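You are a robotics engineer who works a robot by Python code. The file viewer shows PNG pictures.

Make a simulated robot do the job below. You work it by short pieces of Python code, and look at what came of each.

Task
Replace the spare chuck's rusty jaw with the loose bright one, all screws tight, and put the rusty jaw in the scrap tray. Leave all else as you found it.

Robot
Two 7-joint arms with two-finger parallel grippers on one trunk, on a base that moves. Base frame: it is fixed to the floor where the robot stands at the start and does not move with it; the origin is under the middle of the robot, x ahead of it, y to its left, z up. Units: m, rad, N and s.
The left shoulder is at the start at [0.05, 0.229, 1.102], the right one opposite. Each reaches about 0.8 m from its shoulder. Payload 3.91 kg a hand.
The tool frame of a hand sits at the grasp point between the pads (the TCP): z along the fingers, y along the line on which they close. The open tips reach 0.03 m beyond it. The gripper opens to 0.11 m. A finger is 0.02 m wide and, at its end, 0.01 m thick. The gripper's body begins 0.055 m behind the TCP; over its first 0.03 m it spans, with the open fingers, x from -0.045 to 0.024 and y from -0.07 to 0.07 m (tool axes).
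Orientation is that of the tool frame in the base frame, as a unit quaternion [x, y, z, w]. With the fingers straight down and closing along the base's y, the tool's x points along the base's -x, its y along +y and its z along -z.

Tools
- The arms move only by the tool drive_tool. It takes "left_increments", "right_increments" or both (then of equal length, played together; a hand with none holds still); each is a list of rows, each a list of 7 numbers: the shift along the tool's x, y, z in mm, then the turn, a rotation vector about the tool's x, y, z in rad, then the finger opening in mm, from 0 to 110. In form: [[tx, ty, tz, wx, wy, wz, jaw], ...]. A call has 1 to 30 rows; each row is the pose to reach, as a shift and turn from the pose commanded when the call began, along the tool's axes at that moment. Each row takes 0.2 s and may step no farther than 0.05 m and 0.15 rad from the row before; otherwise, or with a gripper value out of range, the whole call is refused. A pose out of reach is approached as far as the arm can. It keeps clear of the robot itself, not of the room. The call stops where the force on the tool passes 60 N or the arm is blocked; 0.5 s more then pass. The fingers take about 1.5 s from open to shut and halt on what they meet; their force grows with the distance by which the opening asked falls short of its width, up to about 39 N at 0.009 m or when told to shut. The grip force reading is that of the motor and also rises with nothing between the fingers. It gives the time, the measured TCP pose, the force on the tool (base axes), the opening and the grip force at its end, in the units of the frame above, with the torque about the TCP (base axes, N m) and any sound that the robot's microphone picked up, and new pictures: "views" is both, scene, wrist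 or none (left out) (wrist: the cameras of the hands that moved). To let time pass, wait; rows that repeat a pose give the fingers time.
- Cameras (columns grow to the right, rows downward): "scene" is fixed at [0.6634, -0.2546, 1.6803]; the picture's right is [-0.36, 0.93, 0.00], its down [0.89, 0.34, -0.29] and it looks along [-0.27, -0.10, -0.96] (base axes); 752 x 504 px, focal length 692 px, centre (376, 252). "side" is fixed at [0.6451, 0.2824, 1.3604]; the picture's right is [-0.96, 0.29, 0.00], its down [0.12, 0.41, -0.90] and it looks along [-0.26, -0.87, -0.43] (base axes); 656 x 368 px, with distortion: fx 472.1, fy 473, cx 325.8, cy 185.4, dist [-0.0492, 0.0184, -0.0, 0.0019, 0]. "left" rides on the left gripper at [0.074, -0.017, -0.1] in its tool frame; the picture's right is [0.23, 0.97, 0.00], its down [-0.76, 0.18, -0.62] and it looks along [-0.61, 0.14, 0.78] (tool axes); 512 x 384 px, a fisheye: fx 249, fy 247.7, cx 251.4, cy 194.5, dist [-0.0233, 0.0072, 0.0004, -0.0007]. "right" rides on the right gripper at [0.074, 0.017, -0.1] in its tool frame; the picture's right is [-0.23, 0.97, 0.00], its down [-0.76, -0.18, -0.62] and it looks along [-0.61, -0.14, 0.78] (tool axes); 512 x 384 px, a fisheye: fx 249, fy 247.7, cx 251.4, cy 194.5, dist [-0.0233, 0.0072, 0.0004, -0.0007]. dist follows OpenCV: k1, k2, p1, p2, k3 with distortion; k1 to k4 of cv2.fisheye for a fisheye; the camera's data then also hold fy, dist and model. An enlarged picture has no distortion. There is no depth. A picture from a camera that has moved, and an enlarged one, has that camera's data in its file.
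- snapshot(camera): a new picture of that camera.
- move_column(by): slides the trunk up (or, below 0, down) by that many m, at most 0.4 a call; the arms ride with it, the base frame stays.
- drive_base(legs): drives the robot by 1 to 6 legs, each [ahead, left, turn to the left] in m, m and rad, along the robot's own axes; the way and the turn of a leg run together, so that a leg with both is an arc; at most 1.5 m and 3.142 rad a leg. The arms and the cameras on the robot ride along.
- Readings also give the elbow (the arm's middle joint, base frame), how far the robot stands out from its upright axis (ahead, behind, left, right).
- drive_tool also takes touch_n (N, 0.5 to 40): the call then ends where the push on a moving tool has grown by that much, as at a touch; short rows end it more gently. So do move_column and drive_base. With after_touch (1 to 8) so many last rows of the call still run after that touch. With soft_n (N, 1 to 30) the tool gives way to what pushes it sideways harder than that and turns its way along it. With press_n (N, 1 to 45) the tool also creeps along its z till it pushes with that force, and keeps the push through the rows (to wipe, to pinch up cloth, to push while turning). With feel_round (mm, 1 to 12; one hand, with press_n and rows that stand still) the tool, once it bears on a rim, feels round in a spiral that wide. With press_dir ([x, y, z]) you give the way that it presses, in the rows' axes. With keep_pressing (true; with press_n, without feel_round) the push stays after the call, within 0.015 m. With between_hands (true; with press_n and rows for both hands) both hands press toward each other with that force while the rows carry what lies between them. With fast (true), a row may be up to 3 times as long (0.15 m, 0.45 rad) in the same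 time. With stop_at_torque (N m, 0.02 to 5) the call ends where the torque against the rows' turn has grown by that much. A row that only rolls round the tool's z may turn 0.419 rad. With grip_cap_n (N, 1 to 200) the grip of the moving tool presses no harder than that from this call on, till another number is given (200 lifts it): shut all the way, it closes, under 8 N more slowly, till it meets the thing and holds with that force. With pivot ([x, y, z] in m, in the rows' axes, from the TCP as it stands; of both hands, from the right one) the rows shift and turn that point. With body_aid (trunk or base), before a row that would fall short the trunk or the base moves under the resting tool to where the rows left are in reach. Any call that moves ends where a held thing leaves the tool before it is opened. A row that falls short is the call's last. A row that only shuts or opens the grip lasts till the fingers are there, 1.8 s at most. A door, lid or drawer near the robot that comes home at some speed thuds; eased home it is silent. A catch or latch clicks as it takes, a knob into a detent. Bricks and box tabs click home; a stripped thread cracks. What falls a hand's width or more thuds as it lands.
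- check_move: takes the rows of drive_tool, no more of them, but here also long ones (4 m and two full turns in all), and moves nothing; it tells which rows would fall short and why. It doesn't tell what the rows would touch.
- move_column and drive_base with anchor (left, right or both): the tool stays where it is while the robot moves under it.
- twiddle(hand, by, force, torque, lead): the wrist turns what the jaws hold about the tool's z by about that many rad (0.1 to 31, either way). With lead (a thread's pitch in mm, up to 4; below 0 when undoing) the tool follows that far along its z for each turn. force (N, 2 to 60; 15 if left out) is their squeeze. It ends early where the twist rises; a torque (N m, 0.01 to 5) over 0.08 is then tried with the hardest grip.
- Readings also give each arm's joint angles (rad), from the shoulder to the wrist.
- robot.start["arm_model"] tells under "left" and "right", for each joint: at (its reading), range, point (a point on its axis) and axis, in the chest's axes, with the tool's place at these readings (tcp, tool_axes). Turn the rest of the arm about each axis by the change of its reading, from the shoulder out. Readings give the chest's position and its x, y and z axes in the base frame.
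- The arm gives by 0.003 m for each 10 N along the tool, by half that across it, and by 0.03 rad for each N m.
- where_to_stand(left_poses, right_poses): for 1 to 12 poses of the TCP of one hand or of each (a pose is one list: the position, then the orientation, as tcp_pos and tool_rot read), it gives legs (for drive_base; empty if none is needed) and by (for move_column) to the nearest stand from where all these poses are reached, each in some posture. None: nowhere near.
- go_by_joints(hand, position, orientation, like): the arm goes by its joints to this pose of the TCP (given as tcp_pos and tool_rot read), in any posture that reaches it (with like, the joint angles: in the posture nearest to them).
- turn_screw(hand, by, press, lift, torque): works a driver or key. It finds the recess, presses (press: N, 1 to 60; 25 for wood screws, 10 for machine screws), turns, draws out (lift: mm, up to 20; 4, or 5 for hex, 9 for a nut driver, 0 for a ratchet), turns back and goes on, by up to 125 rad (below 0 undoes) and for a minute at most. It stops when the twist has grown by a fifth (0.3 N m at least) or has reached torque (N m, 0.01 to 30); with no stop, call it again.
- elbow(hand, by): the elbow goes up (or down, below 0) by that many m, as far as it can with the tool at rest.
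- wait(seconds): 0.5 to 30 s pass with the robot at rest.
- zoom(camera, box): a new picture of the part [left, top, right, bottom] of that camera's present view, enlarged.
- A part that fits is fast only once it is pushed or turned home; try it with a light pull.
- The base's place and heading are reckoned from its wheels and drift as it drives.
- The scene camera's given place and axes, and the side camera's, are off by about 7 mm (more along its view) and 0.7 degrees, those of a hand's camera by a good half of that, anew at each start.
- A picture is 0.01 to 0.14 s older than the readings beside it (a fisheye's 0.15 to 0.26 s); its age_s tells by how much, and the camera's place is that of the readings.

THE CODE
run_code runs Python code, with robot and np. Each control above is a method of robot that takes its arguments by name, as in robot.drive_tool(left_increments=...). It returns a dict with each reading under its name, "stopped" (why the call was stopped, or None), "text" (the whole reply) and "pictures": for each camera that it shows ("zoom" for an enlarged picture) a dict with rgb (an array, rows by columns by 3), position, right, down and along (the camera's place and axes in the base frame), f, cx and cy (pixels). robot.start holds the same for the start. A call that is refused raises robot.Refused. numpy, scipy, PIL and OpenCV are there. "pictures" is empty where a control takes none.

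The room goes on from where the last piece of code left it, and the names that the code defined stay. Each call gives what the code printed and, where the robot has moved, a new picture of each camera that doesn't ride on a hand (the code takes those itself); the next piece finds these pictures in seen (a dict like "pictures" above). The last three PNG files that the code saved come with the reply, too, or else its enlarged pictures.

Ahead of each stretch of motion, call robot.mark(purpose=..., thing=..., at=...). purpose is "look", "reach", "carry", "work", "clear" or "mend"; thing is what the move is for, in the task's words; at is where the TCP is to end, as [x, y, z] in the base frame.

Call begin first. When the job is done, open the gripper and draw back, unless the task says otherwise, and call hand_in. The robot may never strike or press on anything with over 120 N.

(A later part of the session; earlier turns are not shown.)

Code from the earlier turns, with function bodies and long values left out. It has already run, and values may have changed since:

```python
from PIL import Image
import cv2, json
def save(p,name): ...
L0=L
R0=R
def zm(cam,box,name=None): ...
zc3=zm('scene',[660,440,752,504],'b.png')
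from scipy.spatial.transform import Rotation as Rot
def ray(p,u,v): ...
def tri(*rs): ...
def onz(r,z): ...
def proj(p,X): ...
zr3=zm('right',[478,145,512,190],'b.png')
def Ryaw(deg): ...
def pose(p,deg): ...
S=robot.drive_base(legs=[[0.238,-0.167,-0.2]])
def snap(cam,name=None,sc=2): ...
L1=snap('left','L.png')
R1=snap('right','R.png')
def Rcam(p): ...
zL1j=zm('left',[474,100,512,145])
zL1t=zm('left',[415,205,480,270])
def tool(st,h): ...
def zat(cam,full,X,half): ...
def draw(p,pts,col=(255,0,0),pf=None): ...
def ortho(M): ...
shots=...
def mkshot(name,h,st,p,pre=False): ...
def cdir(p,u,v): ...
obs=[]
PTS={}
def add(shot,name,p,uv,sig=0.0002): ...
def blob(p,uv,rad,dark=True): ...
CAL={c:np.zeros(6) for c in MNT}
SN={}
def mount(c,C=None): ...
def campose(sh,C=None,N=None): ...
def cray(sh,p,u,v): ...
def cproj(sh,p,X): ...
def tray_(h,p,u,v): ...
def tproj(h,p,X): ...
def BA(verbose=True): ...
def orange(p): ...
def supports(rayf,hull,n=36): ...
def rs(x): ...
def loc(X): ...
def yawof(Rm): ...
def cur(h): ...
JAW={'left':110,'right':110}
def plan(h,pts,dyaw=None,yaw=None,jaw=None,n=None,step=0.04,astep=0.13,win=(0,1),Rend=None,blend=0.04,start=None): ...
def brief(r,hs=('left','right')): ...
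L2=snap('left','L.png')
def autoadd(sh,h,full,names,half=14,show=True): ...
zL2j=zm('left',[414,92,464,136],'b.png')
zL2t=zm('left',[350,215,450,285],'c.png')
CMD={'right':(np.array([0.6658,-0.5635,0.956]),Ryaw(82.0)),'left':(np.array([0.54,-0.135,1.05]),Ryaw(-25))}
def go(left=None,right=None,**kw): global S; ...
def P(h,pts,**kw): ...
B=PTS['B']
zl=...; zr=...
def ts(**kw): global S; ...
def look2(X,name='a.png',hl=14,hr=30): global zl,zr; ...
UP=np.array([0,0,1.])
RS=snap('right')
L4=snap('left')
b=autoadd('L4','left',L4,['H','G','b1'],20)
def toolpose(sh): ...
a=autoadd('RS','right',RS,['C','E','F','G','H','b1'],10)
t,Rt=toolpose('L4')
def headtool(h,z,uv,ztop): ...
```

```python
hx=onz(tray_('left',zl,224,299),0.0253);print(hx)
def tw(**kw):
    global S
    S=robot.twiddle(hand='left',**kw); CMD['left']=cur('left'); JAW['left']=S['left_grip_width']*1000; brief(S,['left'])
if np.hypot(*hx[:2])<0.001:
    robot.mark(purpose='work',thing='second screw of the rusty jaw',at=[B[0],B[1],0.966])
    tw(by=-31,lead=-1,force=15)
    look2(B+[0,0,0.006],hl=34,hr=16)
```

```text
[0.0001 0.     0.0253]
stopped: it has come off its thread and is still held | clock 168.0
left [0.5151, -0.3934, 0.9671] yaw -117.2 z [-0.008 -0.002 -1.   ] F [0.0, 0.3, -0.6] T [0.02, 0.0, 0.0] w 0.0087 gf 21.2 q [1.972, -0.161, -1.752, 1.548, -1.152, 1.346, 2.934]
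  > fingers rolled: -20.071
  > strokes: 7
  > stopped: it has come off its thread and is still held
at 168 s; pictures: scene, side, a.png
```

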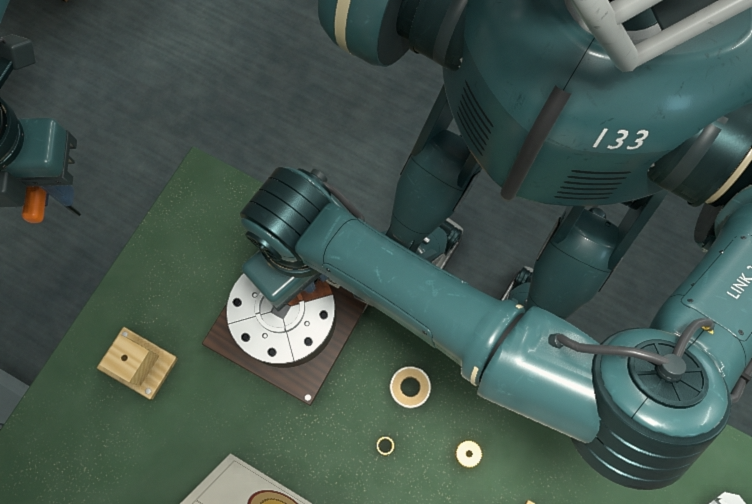

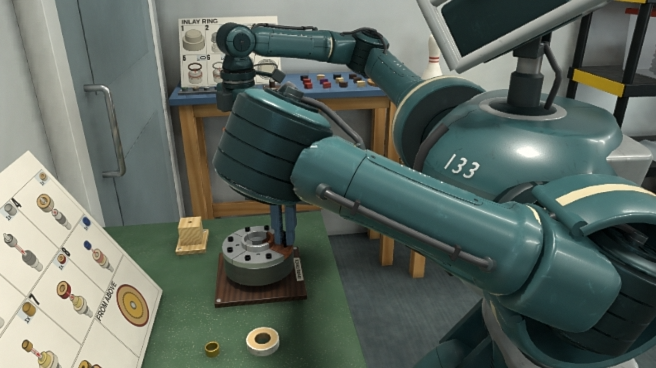

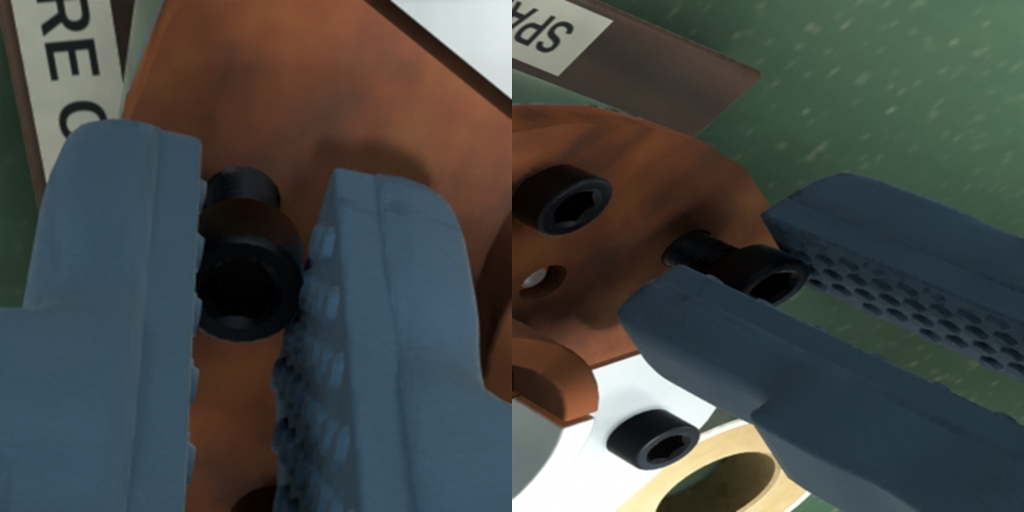

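```python
BA(False)
for k,a,b,c in [('h1',(146,340),(345,472),(188,302)),('h2',(295,295),(381,466),(301,275)),('c1',(44,361),(331,482),(113,318)),('c2',(413,247),(411,461),(391,248))]:
    print(k,*tri(cray('L2',zL2j,*a),cray('L1',zL1j,*b),cray('R0',zr3,*c)),onz(cray('L2',zL2j,*a),0.868))
print('inner',tri(cray('L2',zL2j,220,183),cray('scene',zc3,535,411)),tri(cray('L2',zL2j,296,158),cray('scene',zc3,651,436)))
print('mandrel base',onz(cray('L2',L2,470,103),0.868),onz(cray('L2',L2,461,146),0.868),onz(cray('L2',L2,503,110),0.868))
for z in(0.93,0.95,0.97):print('mandrel top',onz(cray('L2',L2,507,145),z))
print('strip',[onz(cray('L2',L2,*p),0.868) for p in[(303,165),(422,165),(416,193)]])
add('L2','t1',zL2t,(421,196),0.002);add('L2','t2',zL2t,(308,325),0.003);add('L2','t0',zL2t,(76,204),0.002);add('L1','t0',zL1t,(64,152),0.002);BA(False)
print([PTS[k] for k in('t0','t1','t2')])
zs=zm('side',[255,215,315,270],'a.png')
```

```text
h1 [0.6056 0.1128 0.8688] [0.0004 0.0009 0.0005] [0.6062 0.114  0.868 ]
h2 [0.5992 0.1442 0.8703] [0.0011 0.0018 0.0007] [0.6012 0.1479 0.868 ]
c1 [0.6093 0.0904 0.8717] [0.0045 0.0076 0.0031] [0.6069 0.0889 0.868 ]
c2 [0.593  0.1688 0.8703] [0.0004 0.0008 0.0005] [0.5941 0.1718 0.868 ]
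inner (array([0.5682, 0.1185, 0.8675]), array([0.0005, 0.0005])) (array([0.5659, 0.1347, 0.8672]), array([0.0007, 0.0007]))
mandrel base [0.5759 0.1934 0.868 ] [0.6521 0.1916 0.868 ] [0.5869 0.296  0.868 ]
mandrel top [0.618  0.2415 0.93  ]
mandrel top [0.604 0.208 0.95 ]
mandrel top [0.59   0.1746 0.97  ]
strip [array([ 0.6483, -0.0864,  0.868 ]), array([0.6788, 0.1087, 0.868 ]), array([0.7361, 0.11  , 0.868 ])]
[array([0.8312, 0.0257, 0.8841]), array([0.8522, 0.204 , 0.8911]), array([0.9873, 0.1879, 0.8898])]
at 168 s; pictures: a.png
```

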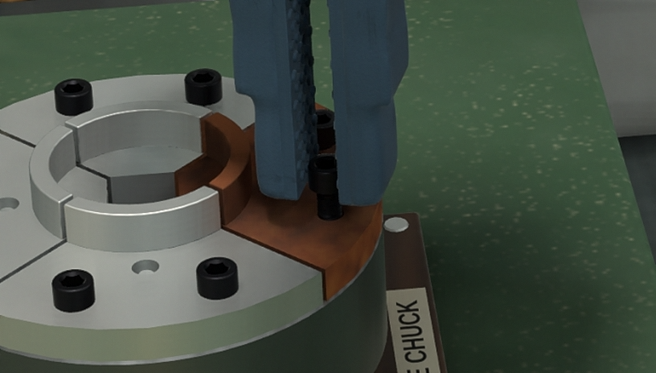

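```python
H1=np.array([0.6062,0.114,0.868]);H2=np.array([0.6012,0.1479,0.868])
robot.mark(purpose='carry',thing='second screw, to a hole of the bright jaw',at=[H2[0],H2[1],0.903])
t0=CMD['left'][0]
go(left=P('left',[t0+[0,0,0.03]],n=4))
look2(B+[0,0,0.026],hl=30,hr=16)
zs=zm('side',[255,200,315,255],'b.png')
```

```text
stopped: None | clock 169.2
left [0.5154, -0.393, 0.9977] yaw -117.2 z [-0.008 -0.002 -1.   ] F [0.0, -0.1, 0.7] T [-0.02, 0.0, 0.0] w 0.0087 gf 20.6 q [2.016, -0.15, -1.705, 1.525, -1.108, 1.401, 2.916]
  > left joints allow a turn about the tool's z of: [5.934, -0.524]
at 169 s; pictures: scene, side, a.png, b.png
```

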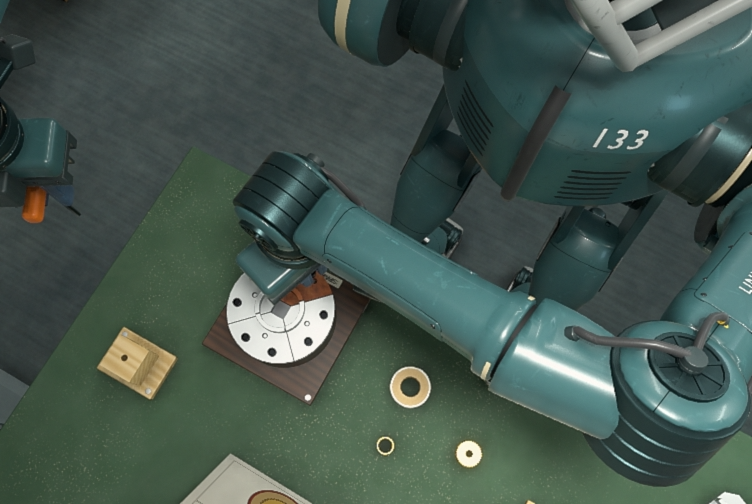

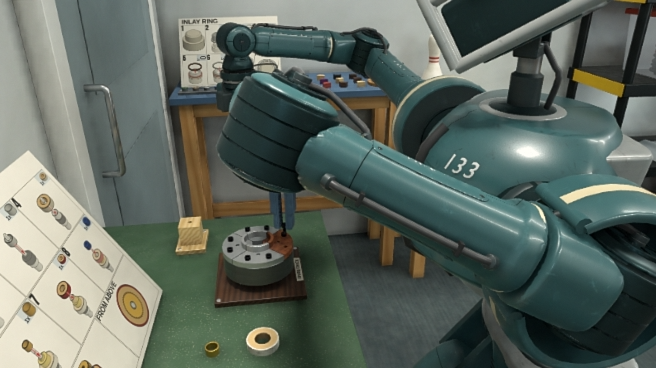

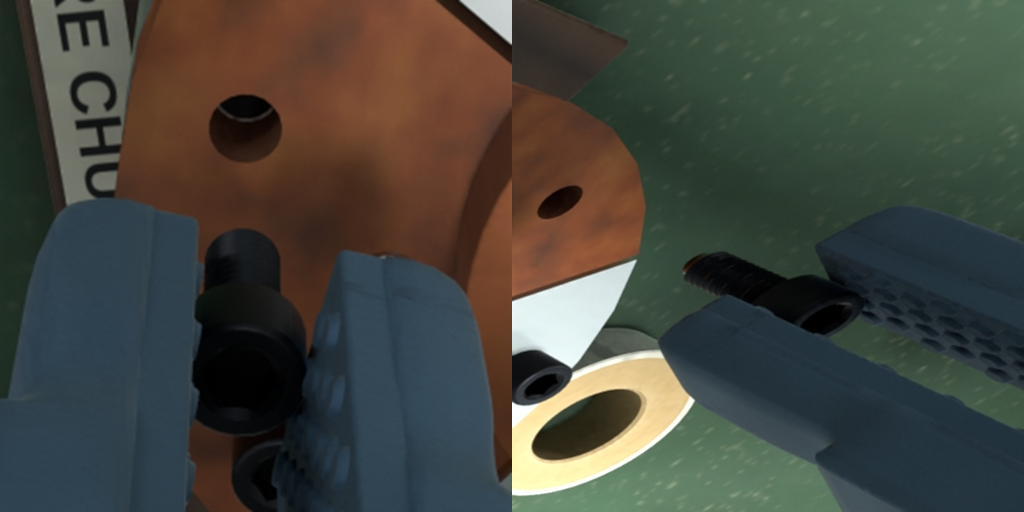

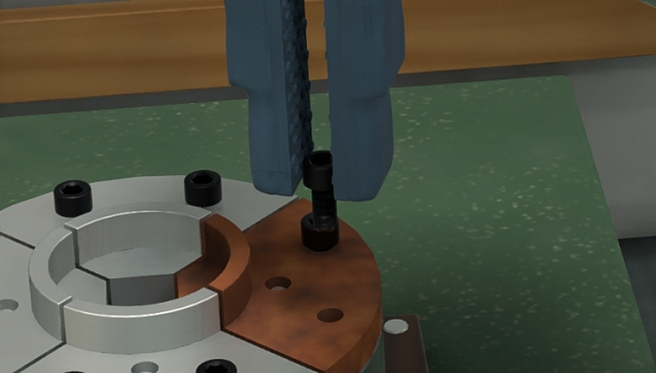

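```python
Lx=snap('left');mkshot('L5','left',S,Lx)
add('L5','holeB',zl,(245,128));add('RS','holeB',zr,(48,202));add('side','holeB',zs,(330,315))
add('L5','s1h',zl,(247,381));add('RS','s1h',zr,(317,317),.0004);add('side','s1h',zs,(320,156),.0004)
add('L5','s1t',zl,(242.5,264));add('RS','s1t',zr,(194,266),.0003)
a=autoadd('L5','left',Lx,['C','D','b2'],20);Image.fromarray(a).save('b.png')
BA(False);t,Rt=toolpose('L5');print(SN['L5'],PTS['holeB'],PTS['B'],Rt.T@(PTS['s1h']-t),Rt.T@(PTS['s1t']-t))
ST=Rt.T@(PTS['s1t']-t)
Re=Ryaw(188); tgt=H2+[0,0,0.012]-Re@ST
rows=P('left',[[0.56,-0.2,1.0],[tgt[0],tgt[1],0.985],tgt],yaw=188,blend=0.06)
c=robot.check_move(left_increments=rows);print(len(rows),c['text'],tgt)
if 'every row' in c['text'] and np.hypot(*ST[:2])<0.003:
    for r_ in rows: r_[6]=JAW['left']
    print(rows[0])
```

```text
[-0.0011  0.0005  0.0002  0.0005 -0.0004 -0.0016] [ 0.5136 -0.392   0.9292] [ 0.5143 -0.3935  0.9307] [0.0003 0.     0.0246] [ 0.0001 -0.0004  0.0429]
16 every row is in reach [0.6011 0.1475 0.9229]
[19.22960672972016, -4.846456712468348, -0.3268606941430334, -6.39999090079916e-05, 0.00032026133361991795, 0.03185163417320317, 8.7]
at 169 s; pictures: scene, side, b.png
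```

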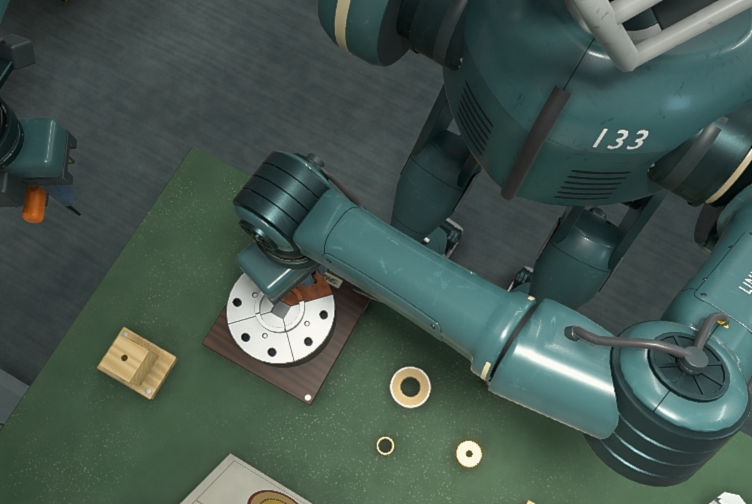

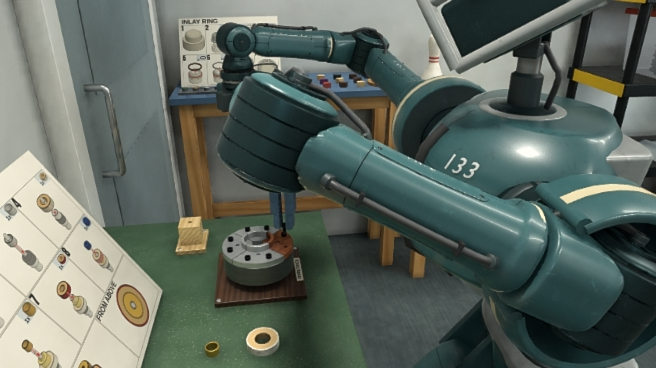

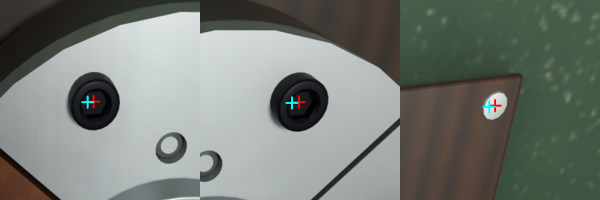

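```python
JAW['left']=0
rows=P('left',[[0.56,-0.2,1.0],[tgt[0],tgt[1],0.985],tgt],yaw=188,blend=0.06)
go(left=rows)
def look1(X,half=45,name='a.png',sh='Lx'):
    global zl,Lx
    Lx=snap('left');mkshot(sh,'left',S,Lx);zl=zat('left',Lx,X,half)
    Image.fromarray(zl['rgb']).resize((1024,1024),Image.LANCZOS).save(name)
snap('left','L.png')
look1((H1+H2)/2+[-0.005,0.003,0],70,sh='L6');zL6=zl
```

```text
stopped: None | clock 172.9
left [0.5996, 0.1484, 0.9225] yaw -171.9 z [-0.006 -0.002 -1.   ] F [0.1, -0.5, 0.0] T [0.0, 0.01, 0.01] w 0.0088 gf 21.4 q [1.936, 1.716, -1.857, 2.21, -1.562, 1.663, 0.857]
  > left joints allow a turn about the tool's z of: [3.84, -2.094]
at 173 s; pictures: scene, side, L.png, a.png
```

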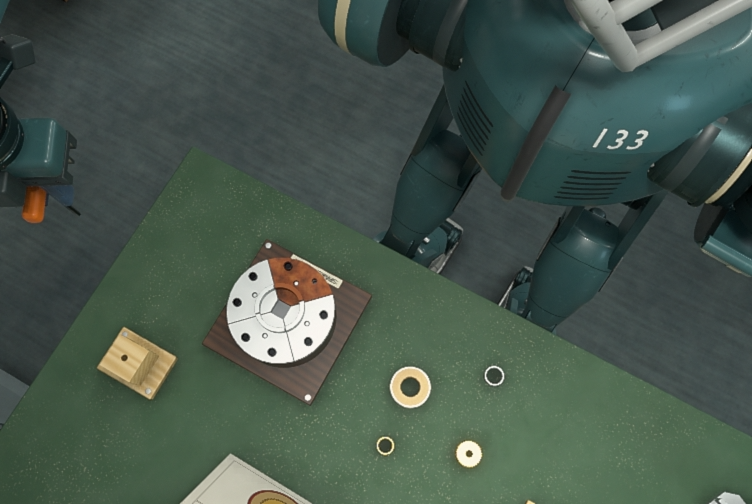

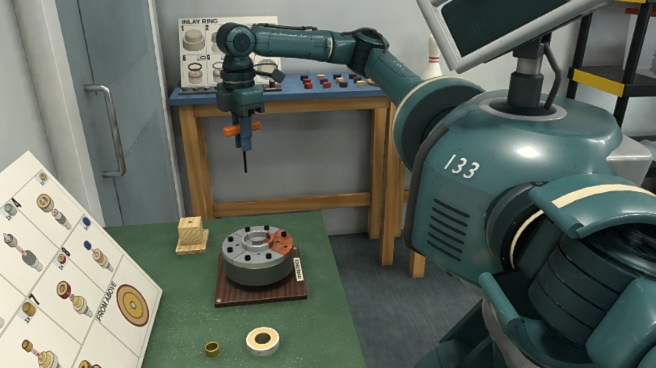

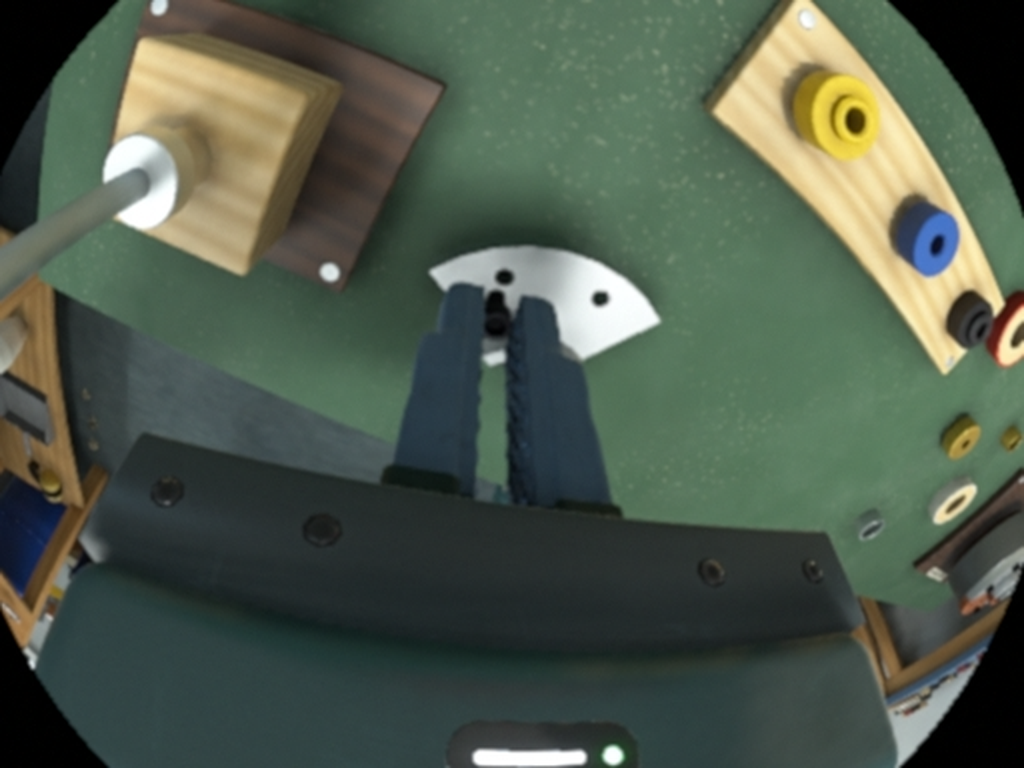

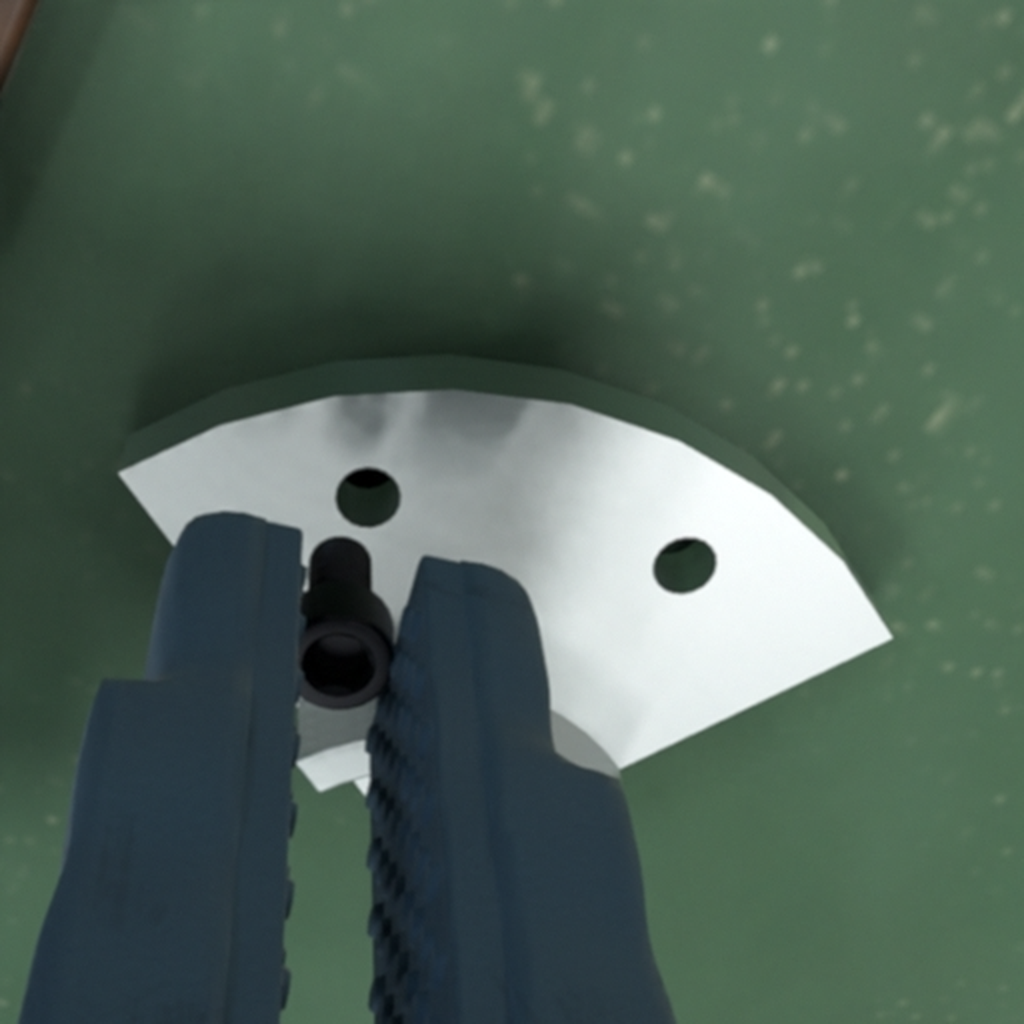

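```python
L6=Lx
MR,e=tri(cray('L6',L6,70,90.5),cray('L2',L2,507,145));print('rod foot',MR,e)
print('rod at picture edge',tri(cray('L6',L6,0,136),(MR,UP)))
p=seen['side'];print([cproj('side',p,[MR[0],MR[1],z]) for z in(1.0,1.1)],[cproj('scene',seen['scene'],[MR[0],MR[1],z]) for z in(1.0,1.1)])
for sh,p in(('L1',L1),('L0',L0),('R0',R0),('R1',R1),('RS',RS)): print(sh,[cproj(sh,p,[MR[0],MR[1],z]).round() for z in(0.95,1.0,1.05,1.1)])
def holec(p,uv,rad):
    im=p['rgb'].astype(float).mean(2); yy,xx=np.mgrid[:im.shape[0],:im.shape[1]]; u,v=uv
    for it in range(2):
        d=np.hypot(xx-u,yy-v); th=(np.percentile(im[d<rad*0.5],70)+np.median(im[(d>rad*0.9)&(d<rad)]))/2
        m=((im<th)&(d<rad)).astype(np.uint8);cs,_=cv2.findContours(m,0,1);c=cv2.convexHull(max(cs,key=cv2.contourArea));M=cv2.moments(c);u,v=M['m10']/M['m00'],M['m01']/M['m00']
    return np.array([u,v])
p2=holec(zL6,(184,248),21);p1=holec(zL6,(342,282),24);print(p1,p2)
for k,a,b in[('h1',p1,(146,340)),('h2',p2,(295,295)),('c1',(445.8,318),(44,361)),('c2',(58.8,235.6),(413,247))]:
    add('L6',k,zL6,a);add('L2',k,zL2j,b,0.0004)
BA(False);t,Rt=toolpose('L6');print(SN['L6'])
for k in('h1','h2','c1','c2'):print(k,PTS[k],Rt.T@(PTS[k]-t))
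print('AB',np.linalg.norm(PTS['A']-PTS['B']),np.linalg.norm(PTS['E']-PTS['F']),np.linalg.norm(PTS['C']-PTS['D']),np.linalg.norm(PTS['G']-PTS['H']))
for z in(0.866,0.867,0.868,0.869,0.870):
    a=onz(cray('L6',zL6,*p1),z);b=onz(cray('L6',zL6,*p2),z);print(z,np.linalg.norm(a-b),np.linalg.norm(onz(cray('L6',zL6,445.8,318),z)-onz(cray('L6',zL6,58.8,235.6),z)),Rt.T@(b-t))
print('tip',onz(tray_('left',zL6,169.8,282.5),0.0429),'head',onz(tray_('left',zL6,172,332),0.0246))
```

```text
rod foot [0.6228 0.2485 0.9229] [0.0028 0.0028]
rod at picture edge (array([0.623 , 0.2486, 0.966 ]), array([0.0003, 0.0003]))
[array([353.6447, 983.0553]), array([360.8957, 918.9074])] [array([922.1543, 612.5391]), array([1021.005 ,  640.9034])]
L1 [array([538., 164.]), array([552., 179.]), array([567., 194.]), array([581., 212.])]
L0 [array([390., 266.]), array([398., 288.]), array([407., 311.]), array([415., 337.])]
R0 [array([536., 190.]), array([547., 202.]), array([557., 216.]), array([568., 231.])]
R1 [array([594.,  79.]), array([606.,  88.]), array([618.,  97.]), array([630., 107.])]
RS [array([543., 232.]), array([551., 244.]), array([558., 256.]), array([566., 269.])]
[341.8601 282.3582] [183.605  248.3026]
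[-0.0001  0.0001  0.0001  0.0001  0.0001  0.0001]
h1 [0.6064 0.1129 0.8681] [0.0023 0.0364 0.055 ]
h2 [0.6015 0.1466 0.868 ] [0.0022 0.0023 0.055 ]
c1 [0.607  0.0878 0.8682] [-0.0007  0.0613  0.055 ]
c2 [0.5947 0.171  0.8675] [-0.0011 -0.0228  0.0554]
AB 0.034081044217511305 0.03411032953705455 0.03423904235992506 0.034201604610136646
0.866 0.034535765023517434 0.08522895019530986 [0.0013 0.0026 0.057 ]
0.867 0.034308483874624957 0.0846680553170264 [0.0017 0.0024 0.056 ]
0.868 0.034081202725732423 0.0841071604387429 [0.0022 0.0023 0.055 ]
0.869 0.033853921576839925 0.08354626556045944 [0.0027 0.0022 0.054 ]
0.87 0.03362664042794738 0.08298537068217593 [0.0031 0.0021 0.053 ]
tip [ 0.0003 -0.0001  0.0429] head [0.0005 0.0003 0.0246]
at 173 s; pictures: none, as the robot has not moved
```

```python
go(left=[[1.5,2.0,5,0,0,0,0],[1.9,2.4,9.5,0,0,0,0]])
look1((H1+H2)/2+[0,0.004,0],45)
t,Rt=toolpose('Lx');print(t)
def jawcheck(k,kk,sh='Lx'):
    t,Rt=toolpose(sh); uv=holec(zl,cproj(sh,zl,PTS[k]),0.0055*zl['f']/0.17); X=onz(cray(sh,zl,*uv),PTS[k][2]); d=X-PTS[k]; print(uv,'shift',d,'target in tool',Rt.T@(PTS[kk]+d-t))
jawcheck('h1','h2')
```

```text
stopped: None | clock 173.6
left [0.6003, 0.146, 0.9135] yaw -171.9 z [-0.006 -0.002 -1.   ] F [0.0, -0.4, 0.0] T [-0.01, -0.02, 0.02] w 0.0088 gf 21.0 q [1.913, 1.703, -1.874, 2.211, -1.581, 1.627, 0.869]
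  > left joints allow a turn about the tool's z of: [3.84, -2.094]
[0.6009 0.1454 0.9133]
[416.8204 305.1055] shift [ 0.0007 -0.0001  0.    ] target in tool [ 0.0018 -0.001   0.0453]
at 174 s; pictures: scene, side, a.png
```

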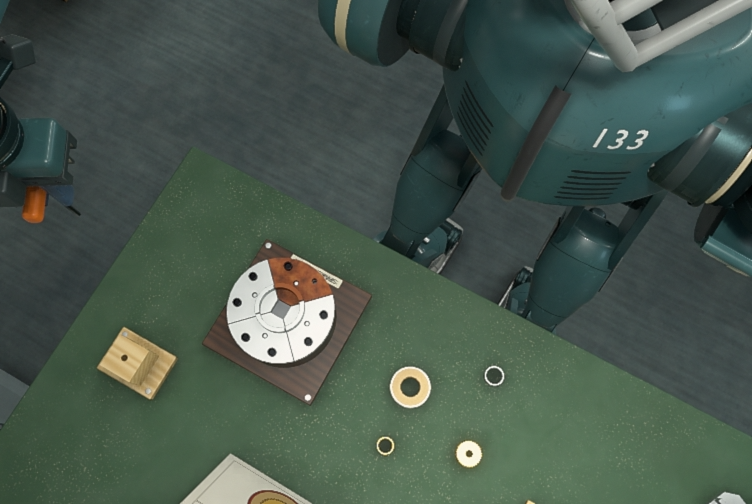

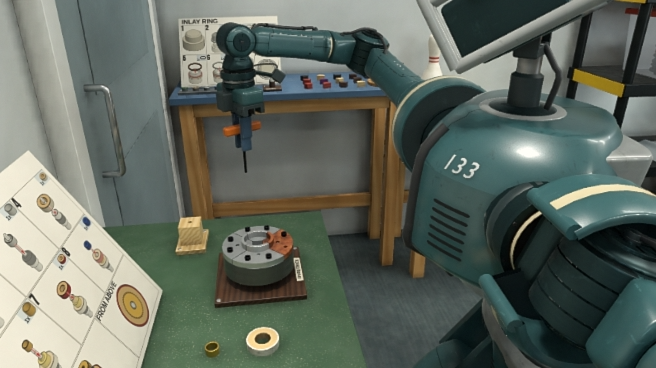

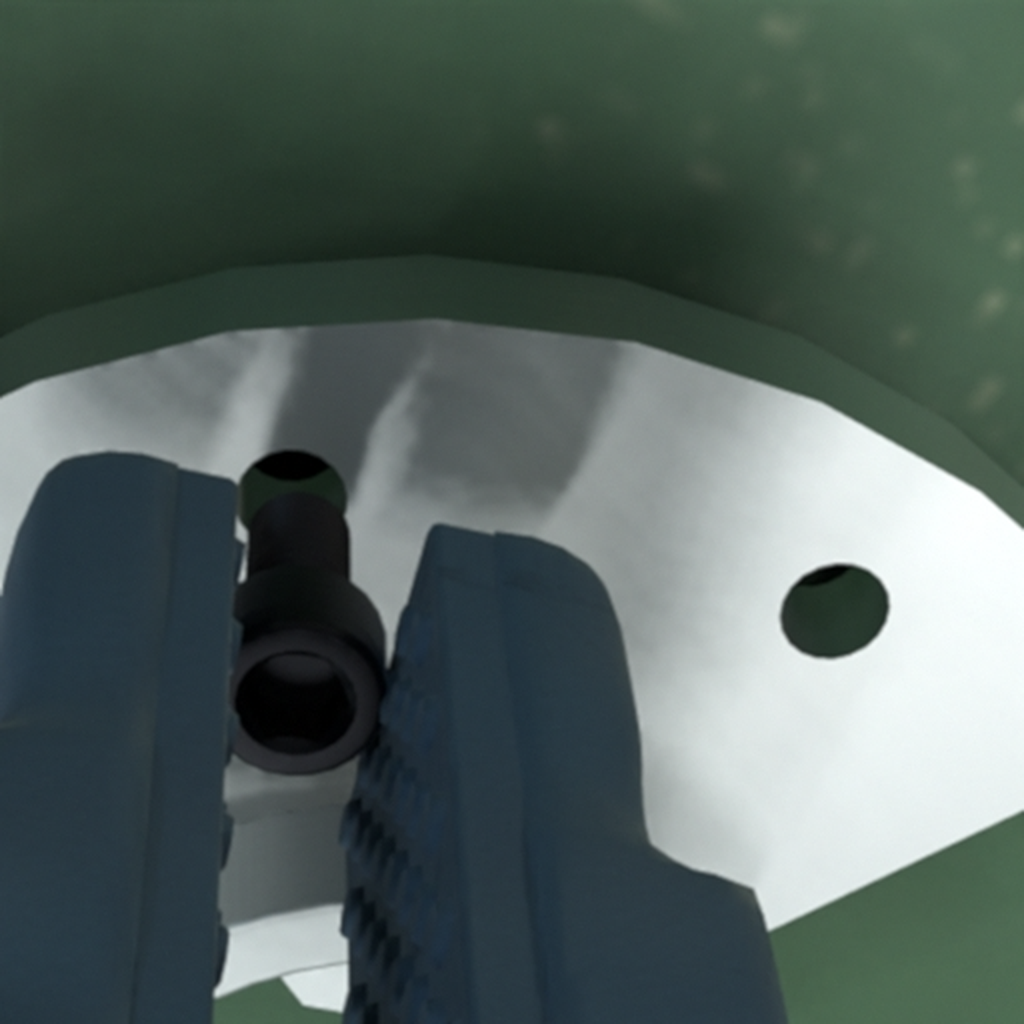

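```python
a=onz(tray_('left',zl,146.3,248.3),0.0453);b=onz(tray_('left',zl,149.5,268.3),0.0429);print(a,b)
d=(a-b)*1000
go(left=[[d[0],d[1],1.0,0,0,0,0]])
look1((H1+H2)/2+[0,0.004,0],45);jawcheck('h1','h2')
```

```text
[ 0.0018 -0.0008  0.0453] [ 0.0006 -0.0001  0.0429]
stopped: None | clock 174.1
left [0.6024, 0.1451, 0.9119] yaw -171.9 z [-0.006 -0.002 -1.   ] F [-0.5, -0.1, 0.4] T [0.06, 0.02, 0.02] w 0.0088 gf 21.1 q [1.911, 1.705, -1.876, 2.208, -1.583, 1.625, 0.864]
  > left joints allow a turn about the tool's z of: [3.84, -2.094]
[406.3001 302.9143] shift [0.0016 0.0004 0.    ] target in tool [ 0.0014 -0.001   0.0439]
at 174 s; pictures: scene, side, a.png
```

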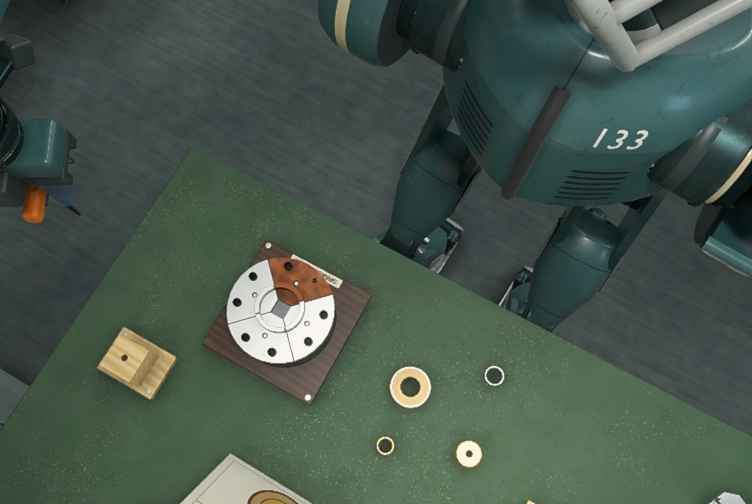

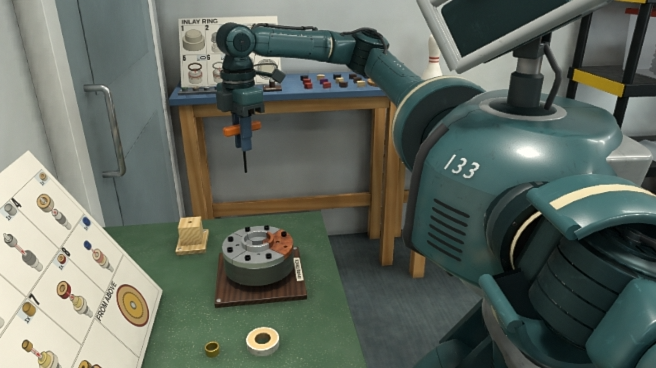

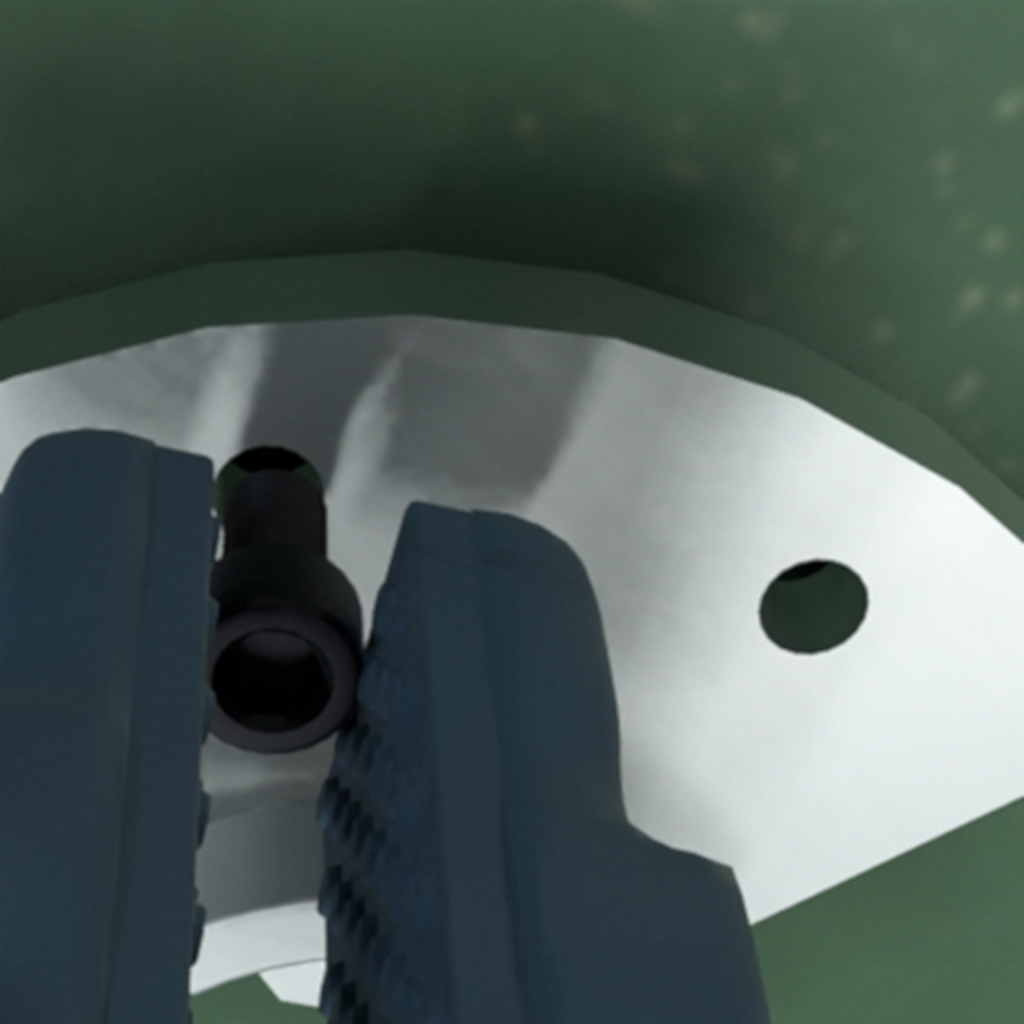

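```python
a=onz(tray_('left',zl,134.8,246.3),0.0442);b=onz(tray_('left',zl,137.8,257.3),0.0429);d=(a-b)*1000;print(d)
go(left=[[d[0],d[1],z,0,0,0,0] for z in(0.3,1.5,3,5,7,8.3)],touch_n=3)
look1((H1+H2)/2+[0,0.004,0],45);jawcheck('h1','h2')
```

```text
[ 0.6496 -0.5167  1.3   ]
stopped: None | clock 175.6
left [0.6019, 0.147, 0.9044] yaw -171.9 z [-0.004 -0.002 -1.   ] F [0.1, -0.6, -0.7] T [0.01, 0.03, 0.01] w 0.0088 gf 21.4 q [1.894, 1.709, -1.888, 2.206, -1.6, 1.599, 0.86]
  > left joints allow a turn about the tool's z of: [3.84, -2.094]
[407.8184 314.68  ] shift [0.    0.001 0.   ] target in tool [ 0.0003 -0.0004  0.0366]
at 176 s; pictures: scene, side, a.png
```

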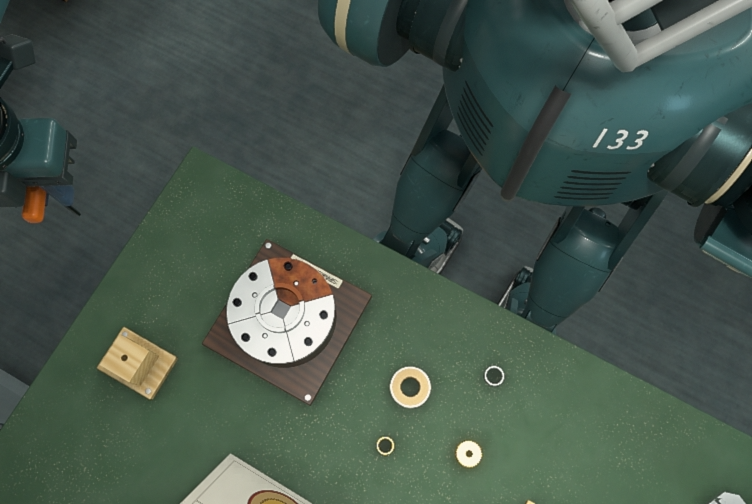

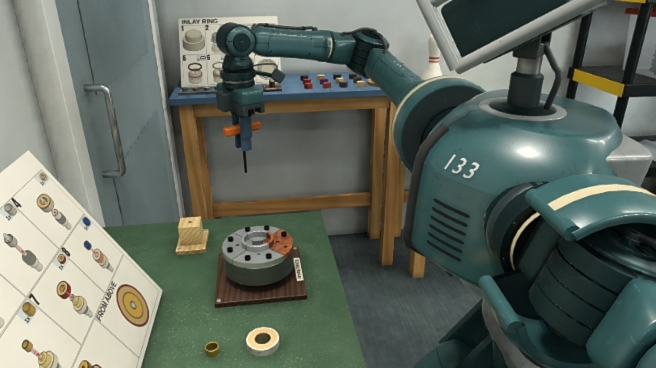

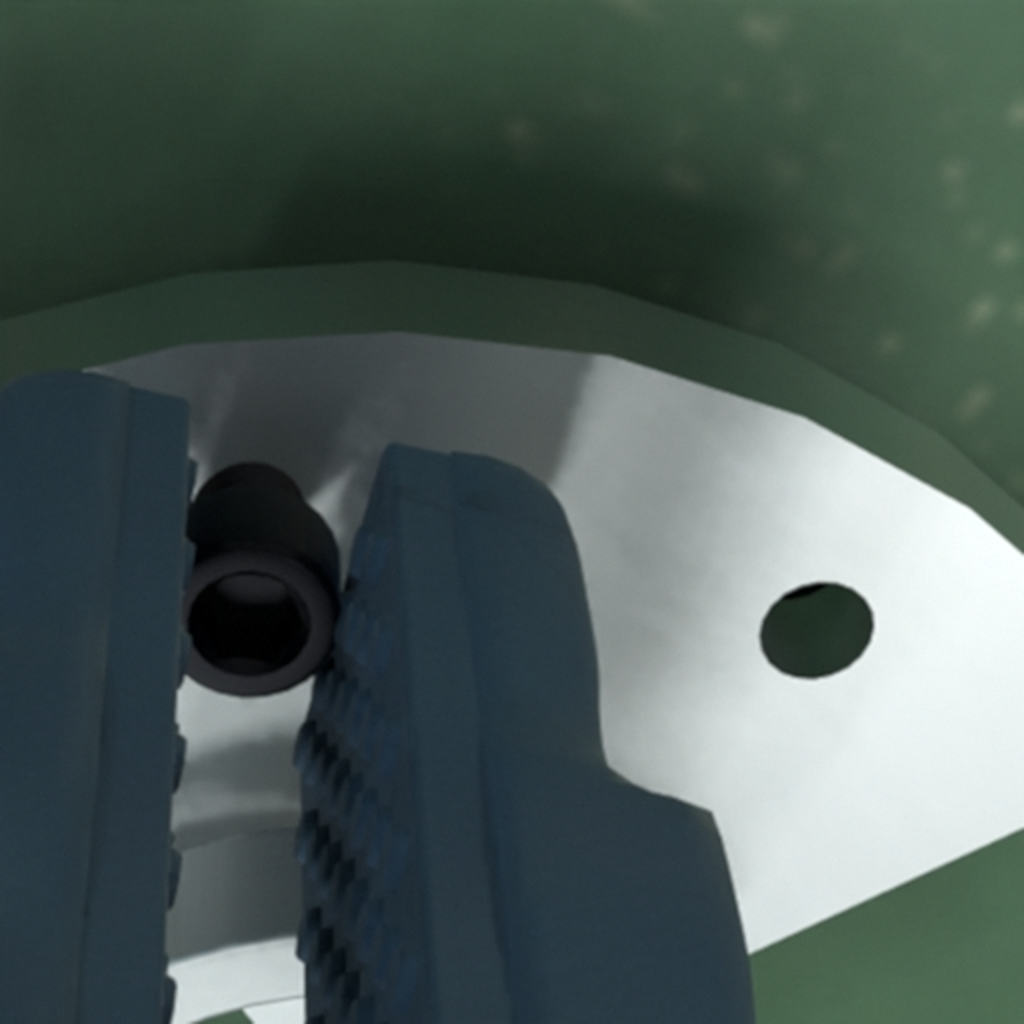

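```python
A=PTS['A'].copy();B=PTS['B'].copy();print(A,B,PTS['Atop1'])
robot.mark(purpose='clear',thing='second screw',at=(CMD['left'][0]).tolist())
go(left=[[0,0,0,0,0,0,18]])
robot.mark(purpose='reach',thing='first screw of the rusty jaw',at=[A[0],A[1],0.962])
t0=CMD['left'][0]
rows=P('left',[[t0[0],t0[1],0.975],[0.56,-0.2,1.005],[A[0],A[1],1.01],[A[0],A[1],0.979]],yaw=172,blend=0.04,win=(0.25,0.9))
c=robot.check_move(left_increments=rows);print(len(rows),c['text'])
if 'every row' in c['text']:
    go(left=rows)
    look2(A+[0,0.008,0.008],hl=45,hr=22)
```

```text
[ 0.5095 -0.4272  0.9306] [ 0.5144 -0.3935  0.9306] [ 0.5101 -0.4268  0.9349]
stopped: None | clock 176.2
left [0.6018, 0.147, 0.9044] yaw -171.9 z [-0.004 -0.002 -1.   ] F [0.0, 0.0, -0.6] T [-0.06, -0.04, 0.0] w 0.0181 gf 0.1 q [1.894, 1.709, -1.888, 2.206, -1.6, 1.599, 0.86]
  > left joints allow a turn about the tool's z of: [3.84, -2.094]
18 every row is in reach
stopped: None | clock 180.2
left [0.5083, -0.4271, 0.9795] yaw 172.1 z [ 0.     0.004 -1.   ] F [0.8, 0.3, -0.9] T [0.03, 0.0, 0.01] w 0.0181 gf 0.1 q [1.92, -0.269, -1.672, 1.382, -1.201, 1.454, 1.689]
  > left joints allow a turn about the tool's z of: [4.712, -1.396]
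at 180 s; pictures: scene, side, a.png
```

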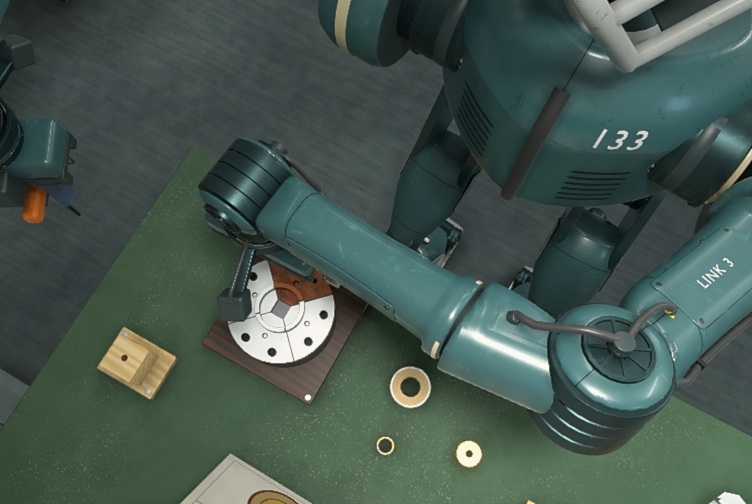

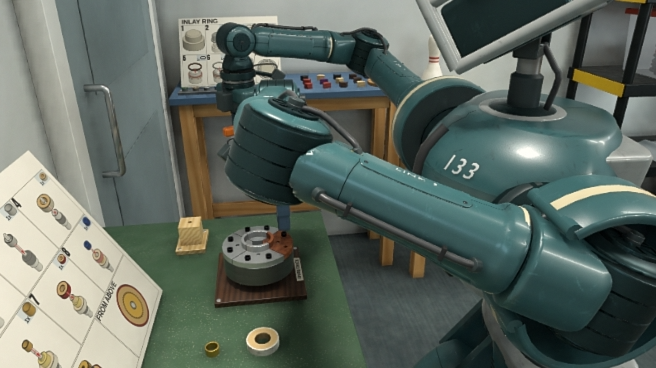

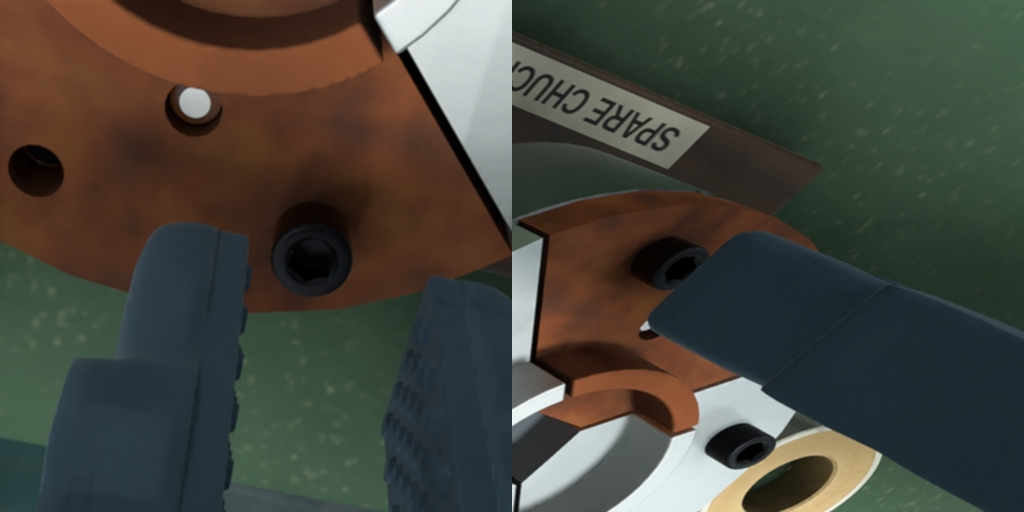

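```python
Lx=snap('left');mkshot('L7','left',S,Lx)
add('L7','Atop1',zl,(311.5,259));add('L7','holeB',zl,(35.5,170))
a=autoadd('L7','left',Lx,['C','D','G','H'],20);Image.fromarray(a).save('b.png')
BA(False);t,Rt=toolpose('L7');hx=Rt.T@(PTS['Atop1']-t);print(SN['L7'],PTS['Atop1'],PTS['holeB'],hx,CAL['left'])
d=hx*1000-[0,0,24.8]
if np.hypot(*d[:2])<3 and 15<d[2]<22:
    go(left=[[d[0]*.8,d[1]*.8,d[2]*.5,0,0,0,18],[d[0],d[1],d[2]*.85,0,0,0,18],[d[0],d[1],d[2],0,0,0,18]],touch_n=4)
    look2(A+[0,0,0.004],hl=30,hr=14)
```

```text
[ 0.0003 -0.0005  0.0012  0.0005  0.0001  0.0015] [ 0.5098 -0.4269  0.9347] [ 0.5139 -0.3926  0.9284] [ 0.0009 -0.0013  0.0457] [-0.0013  0.0012  0.0044 -0.0017  0.0071  0.0012]
stopped: None | clock 181.5
left [0.5092, -0.4262, 0.9591] yaw 172.2 z [ 0.     0.004 -1.   ] F [-0.1, 0.4, 0.0] T [-0.02, 0.03, 0.02] w 0.0181 gf 0.1 q [1.89, -0.265, -1.705, 1.405, -1.227, 1.415, 1.7]
  > left joints allow a turn about the tool's z of: [4.712, -1.396]
at 182 s; pictures: scene, side, b.png, a.png
```

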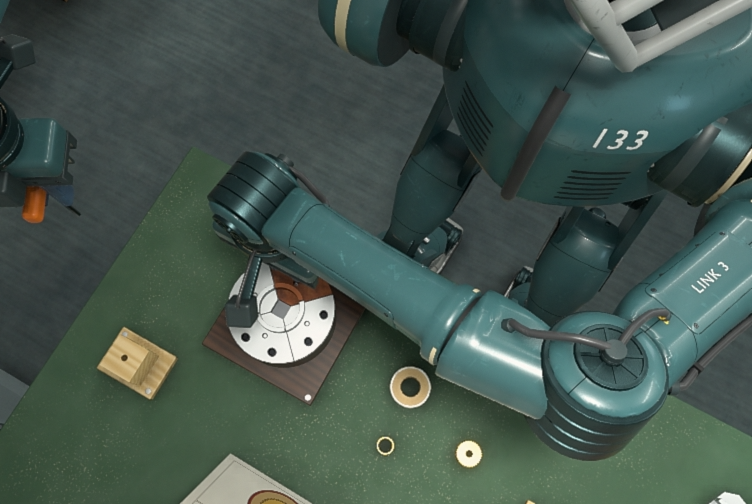

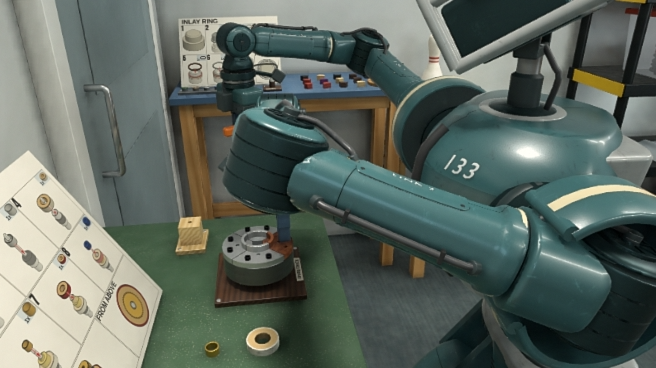

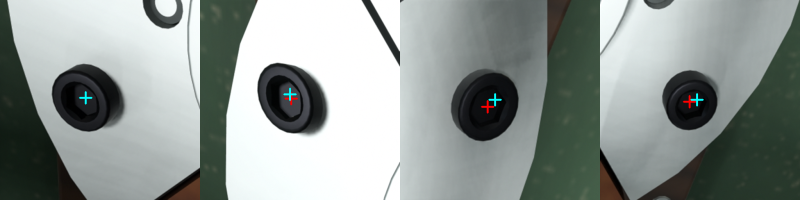

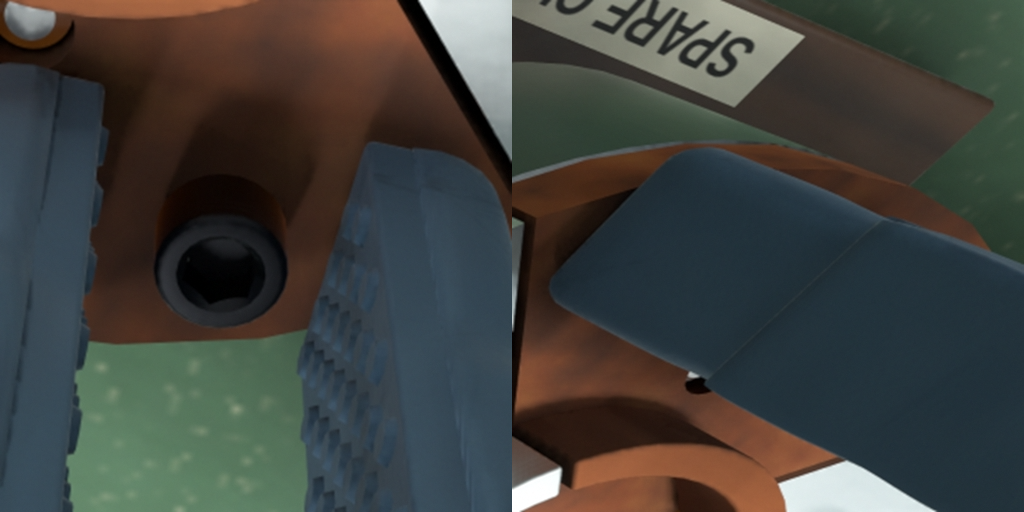

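```python
obs[:]=[o for o in obs if not(o[0]=='L7' and o[1] in('C',))]
Lx=snap('left');mkshot('L8','left',S,Lx)
add('L8','Atop1',zl,(221,270))
zb=zat('left',Lx,PTS['holeB'],25);zs=zm('side',[262,222,312,262],'c.png')
a=autoadd('L8','left',Lx,['G','H'],20);Image.fromarray(np.hstack([a,cv2.resize(zb['rgb'],(200,200))])).save('b.png')
BA(False);t,Rt=toolpose('L8');print(SN['L8'],t,Rt.T@(PTS['Atop1']-t))
for z in(0.022,0.023,0.024,0.025,0.026): print(z,onz(tray_('left',zl,221,270),z),np.linalg.norm(onz(tray_('left',zl,154.5,270),z)-onz(tray_('left',zl,287.5,270),z)))
Image.fromarray(draw(zs,[t+Rt@[x,y,z] for x in(-.01,.01) for y in (-.0102,) for z in(0.03,)]+[PTS['holeB']],(255,255,0),lambda p,X:cproj('side',p,X))).resize((1312,746)).save('c.png')
```

```text
[ 0.0004 -0.0001 -0.0001 -0.     -0.0001  0.0003] [ 0.5096 -0.4261  0.9588] [0.0002 0.0008 0.0239]
0.022 [0.0013 0.0006 0.022 ] 0.009613108814707418
0.023 [0.0007 0.0007 0.023 ] 0.009694556931897417
0.024 [0.0001 0.0009 0.024 ] 0.009776005049087417
0.025 [-0.0005  0.001   0.025 ] 0.009857453166277412
0.026 [-0.0011  0.0012  0.026 ] 0.009938901283467413
at 182 s; pictures: b.png, c.png
```

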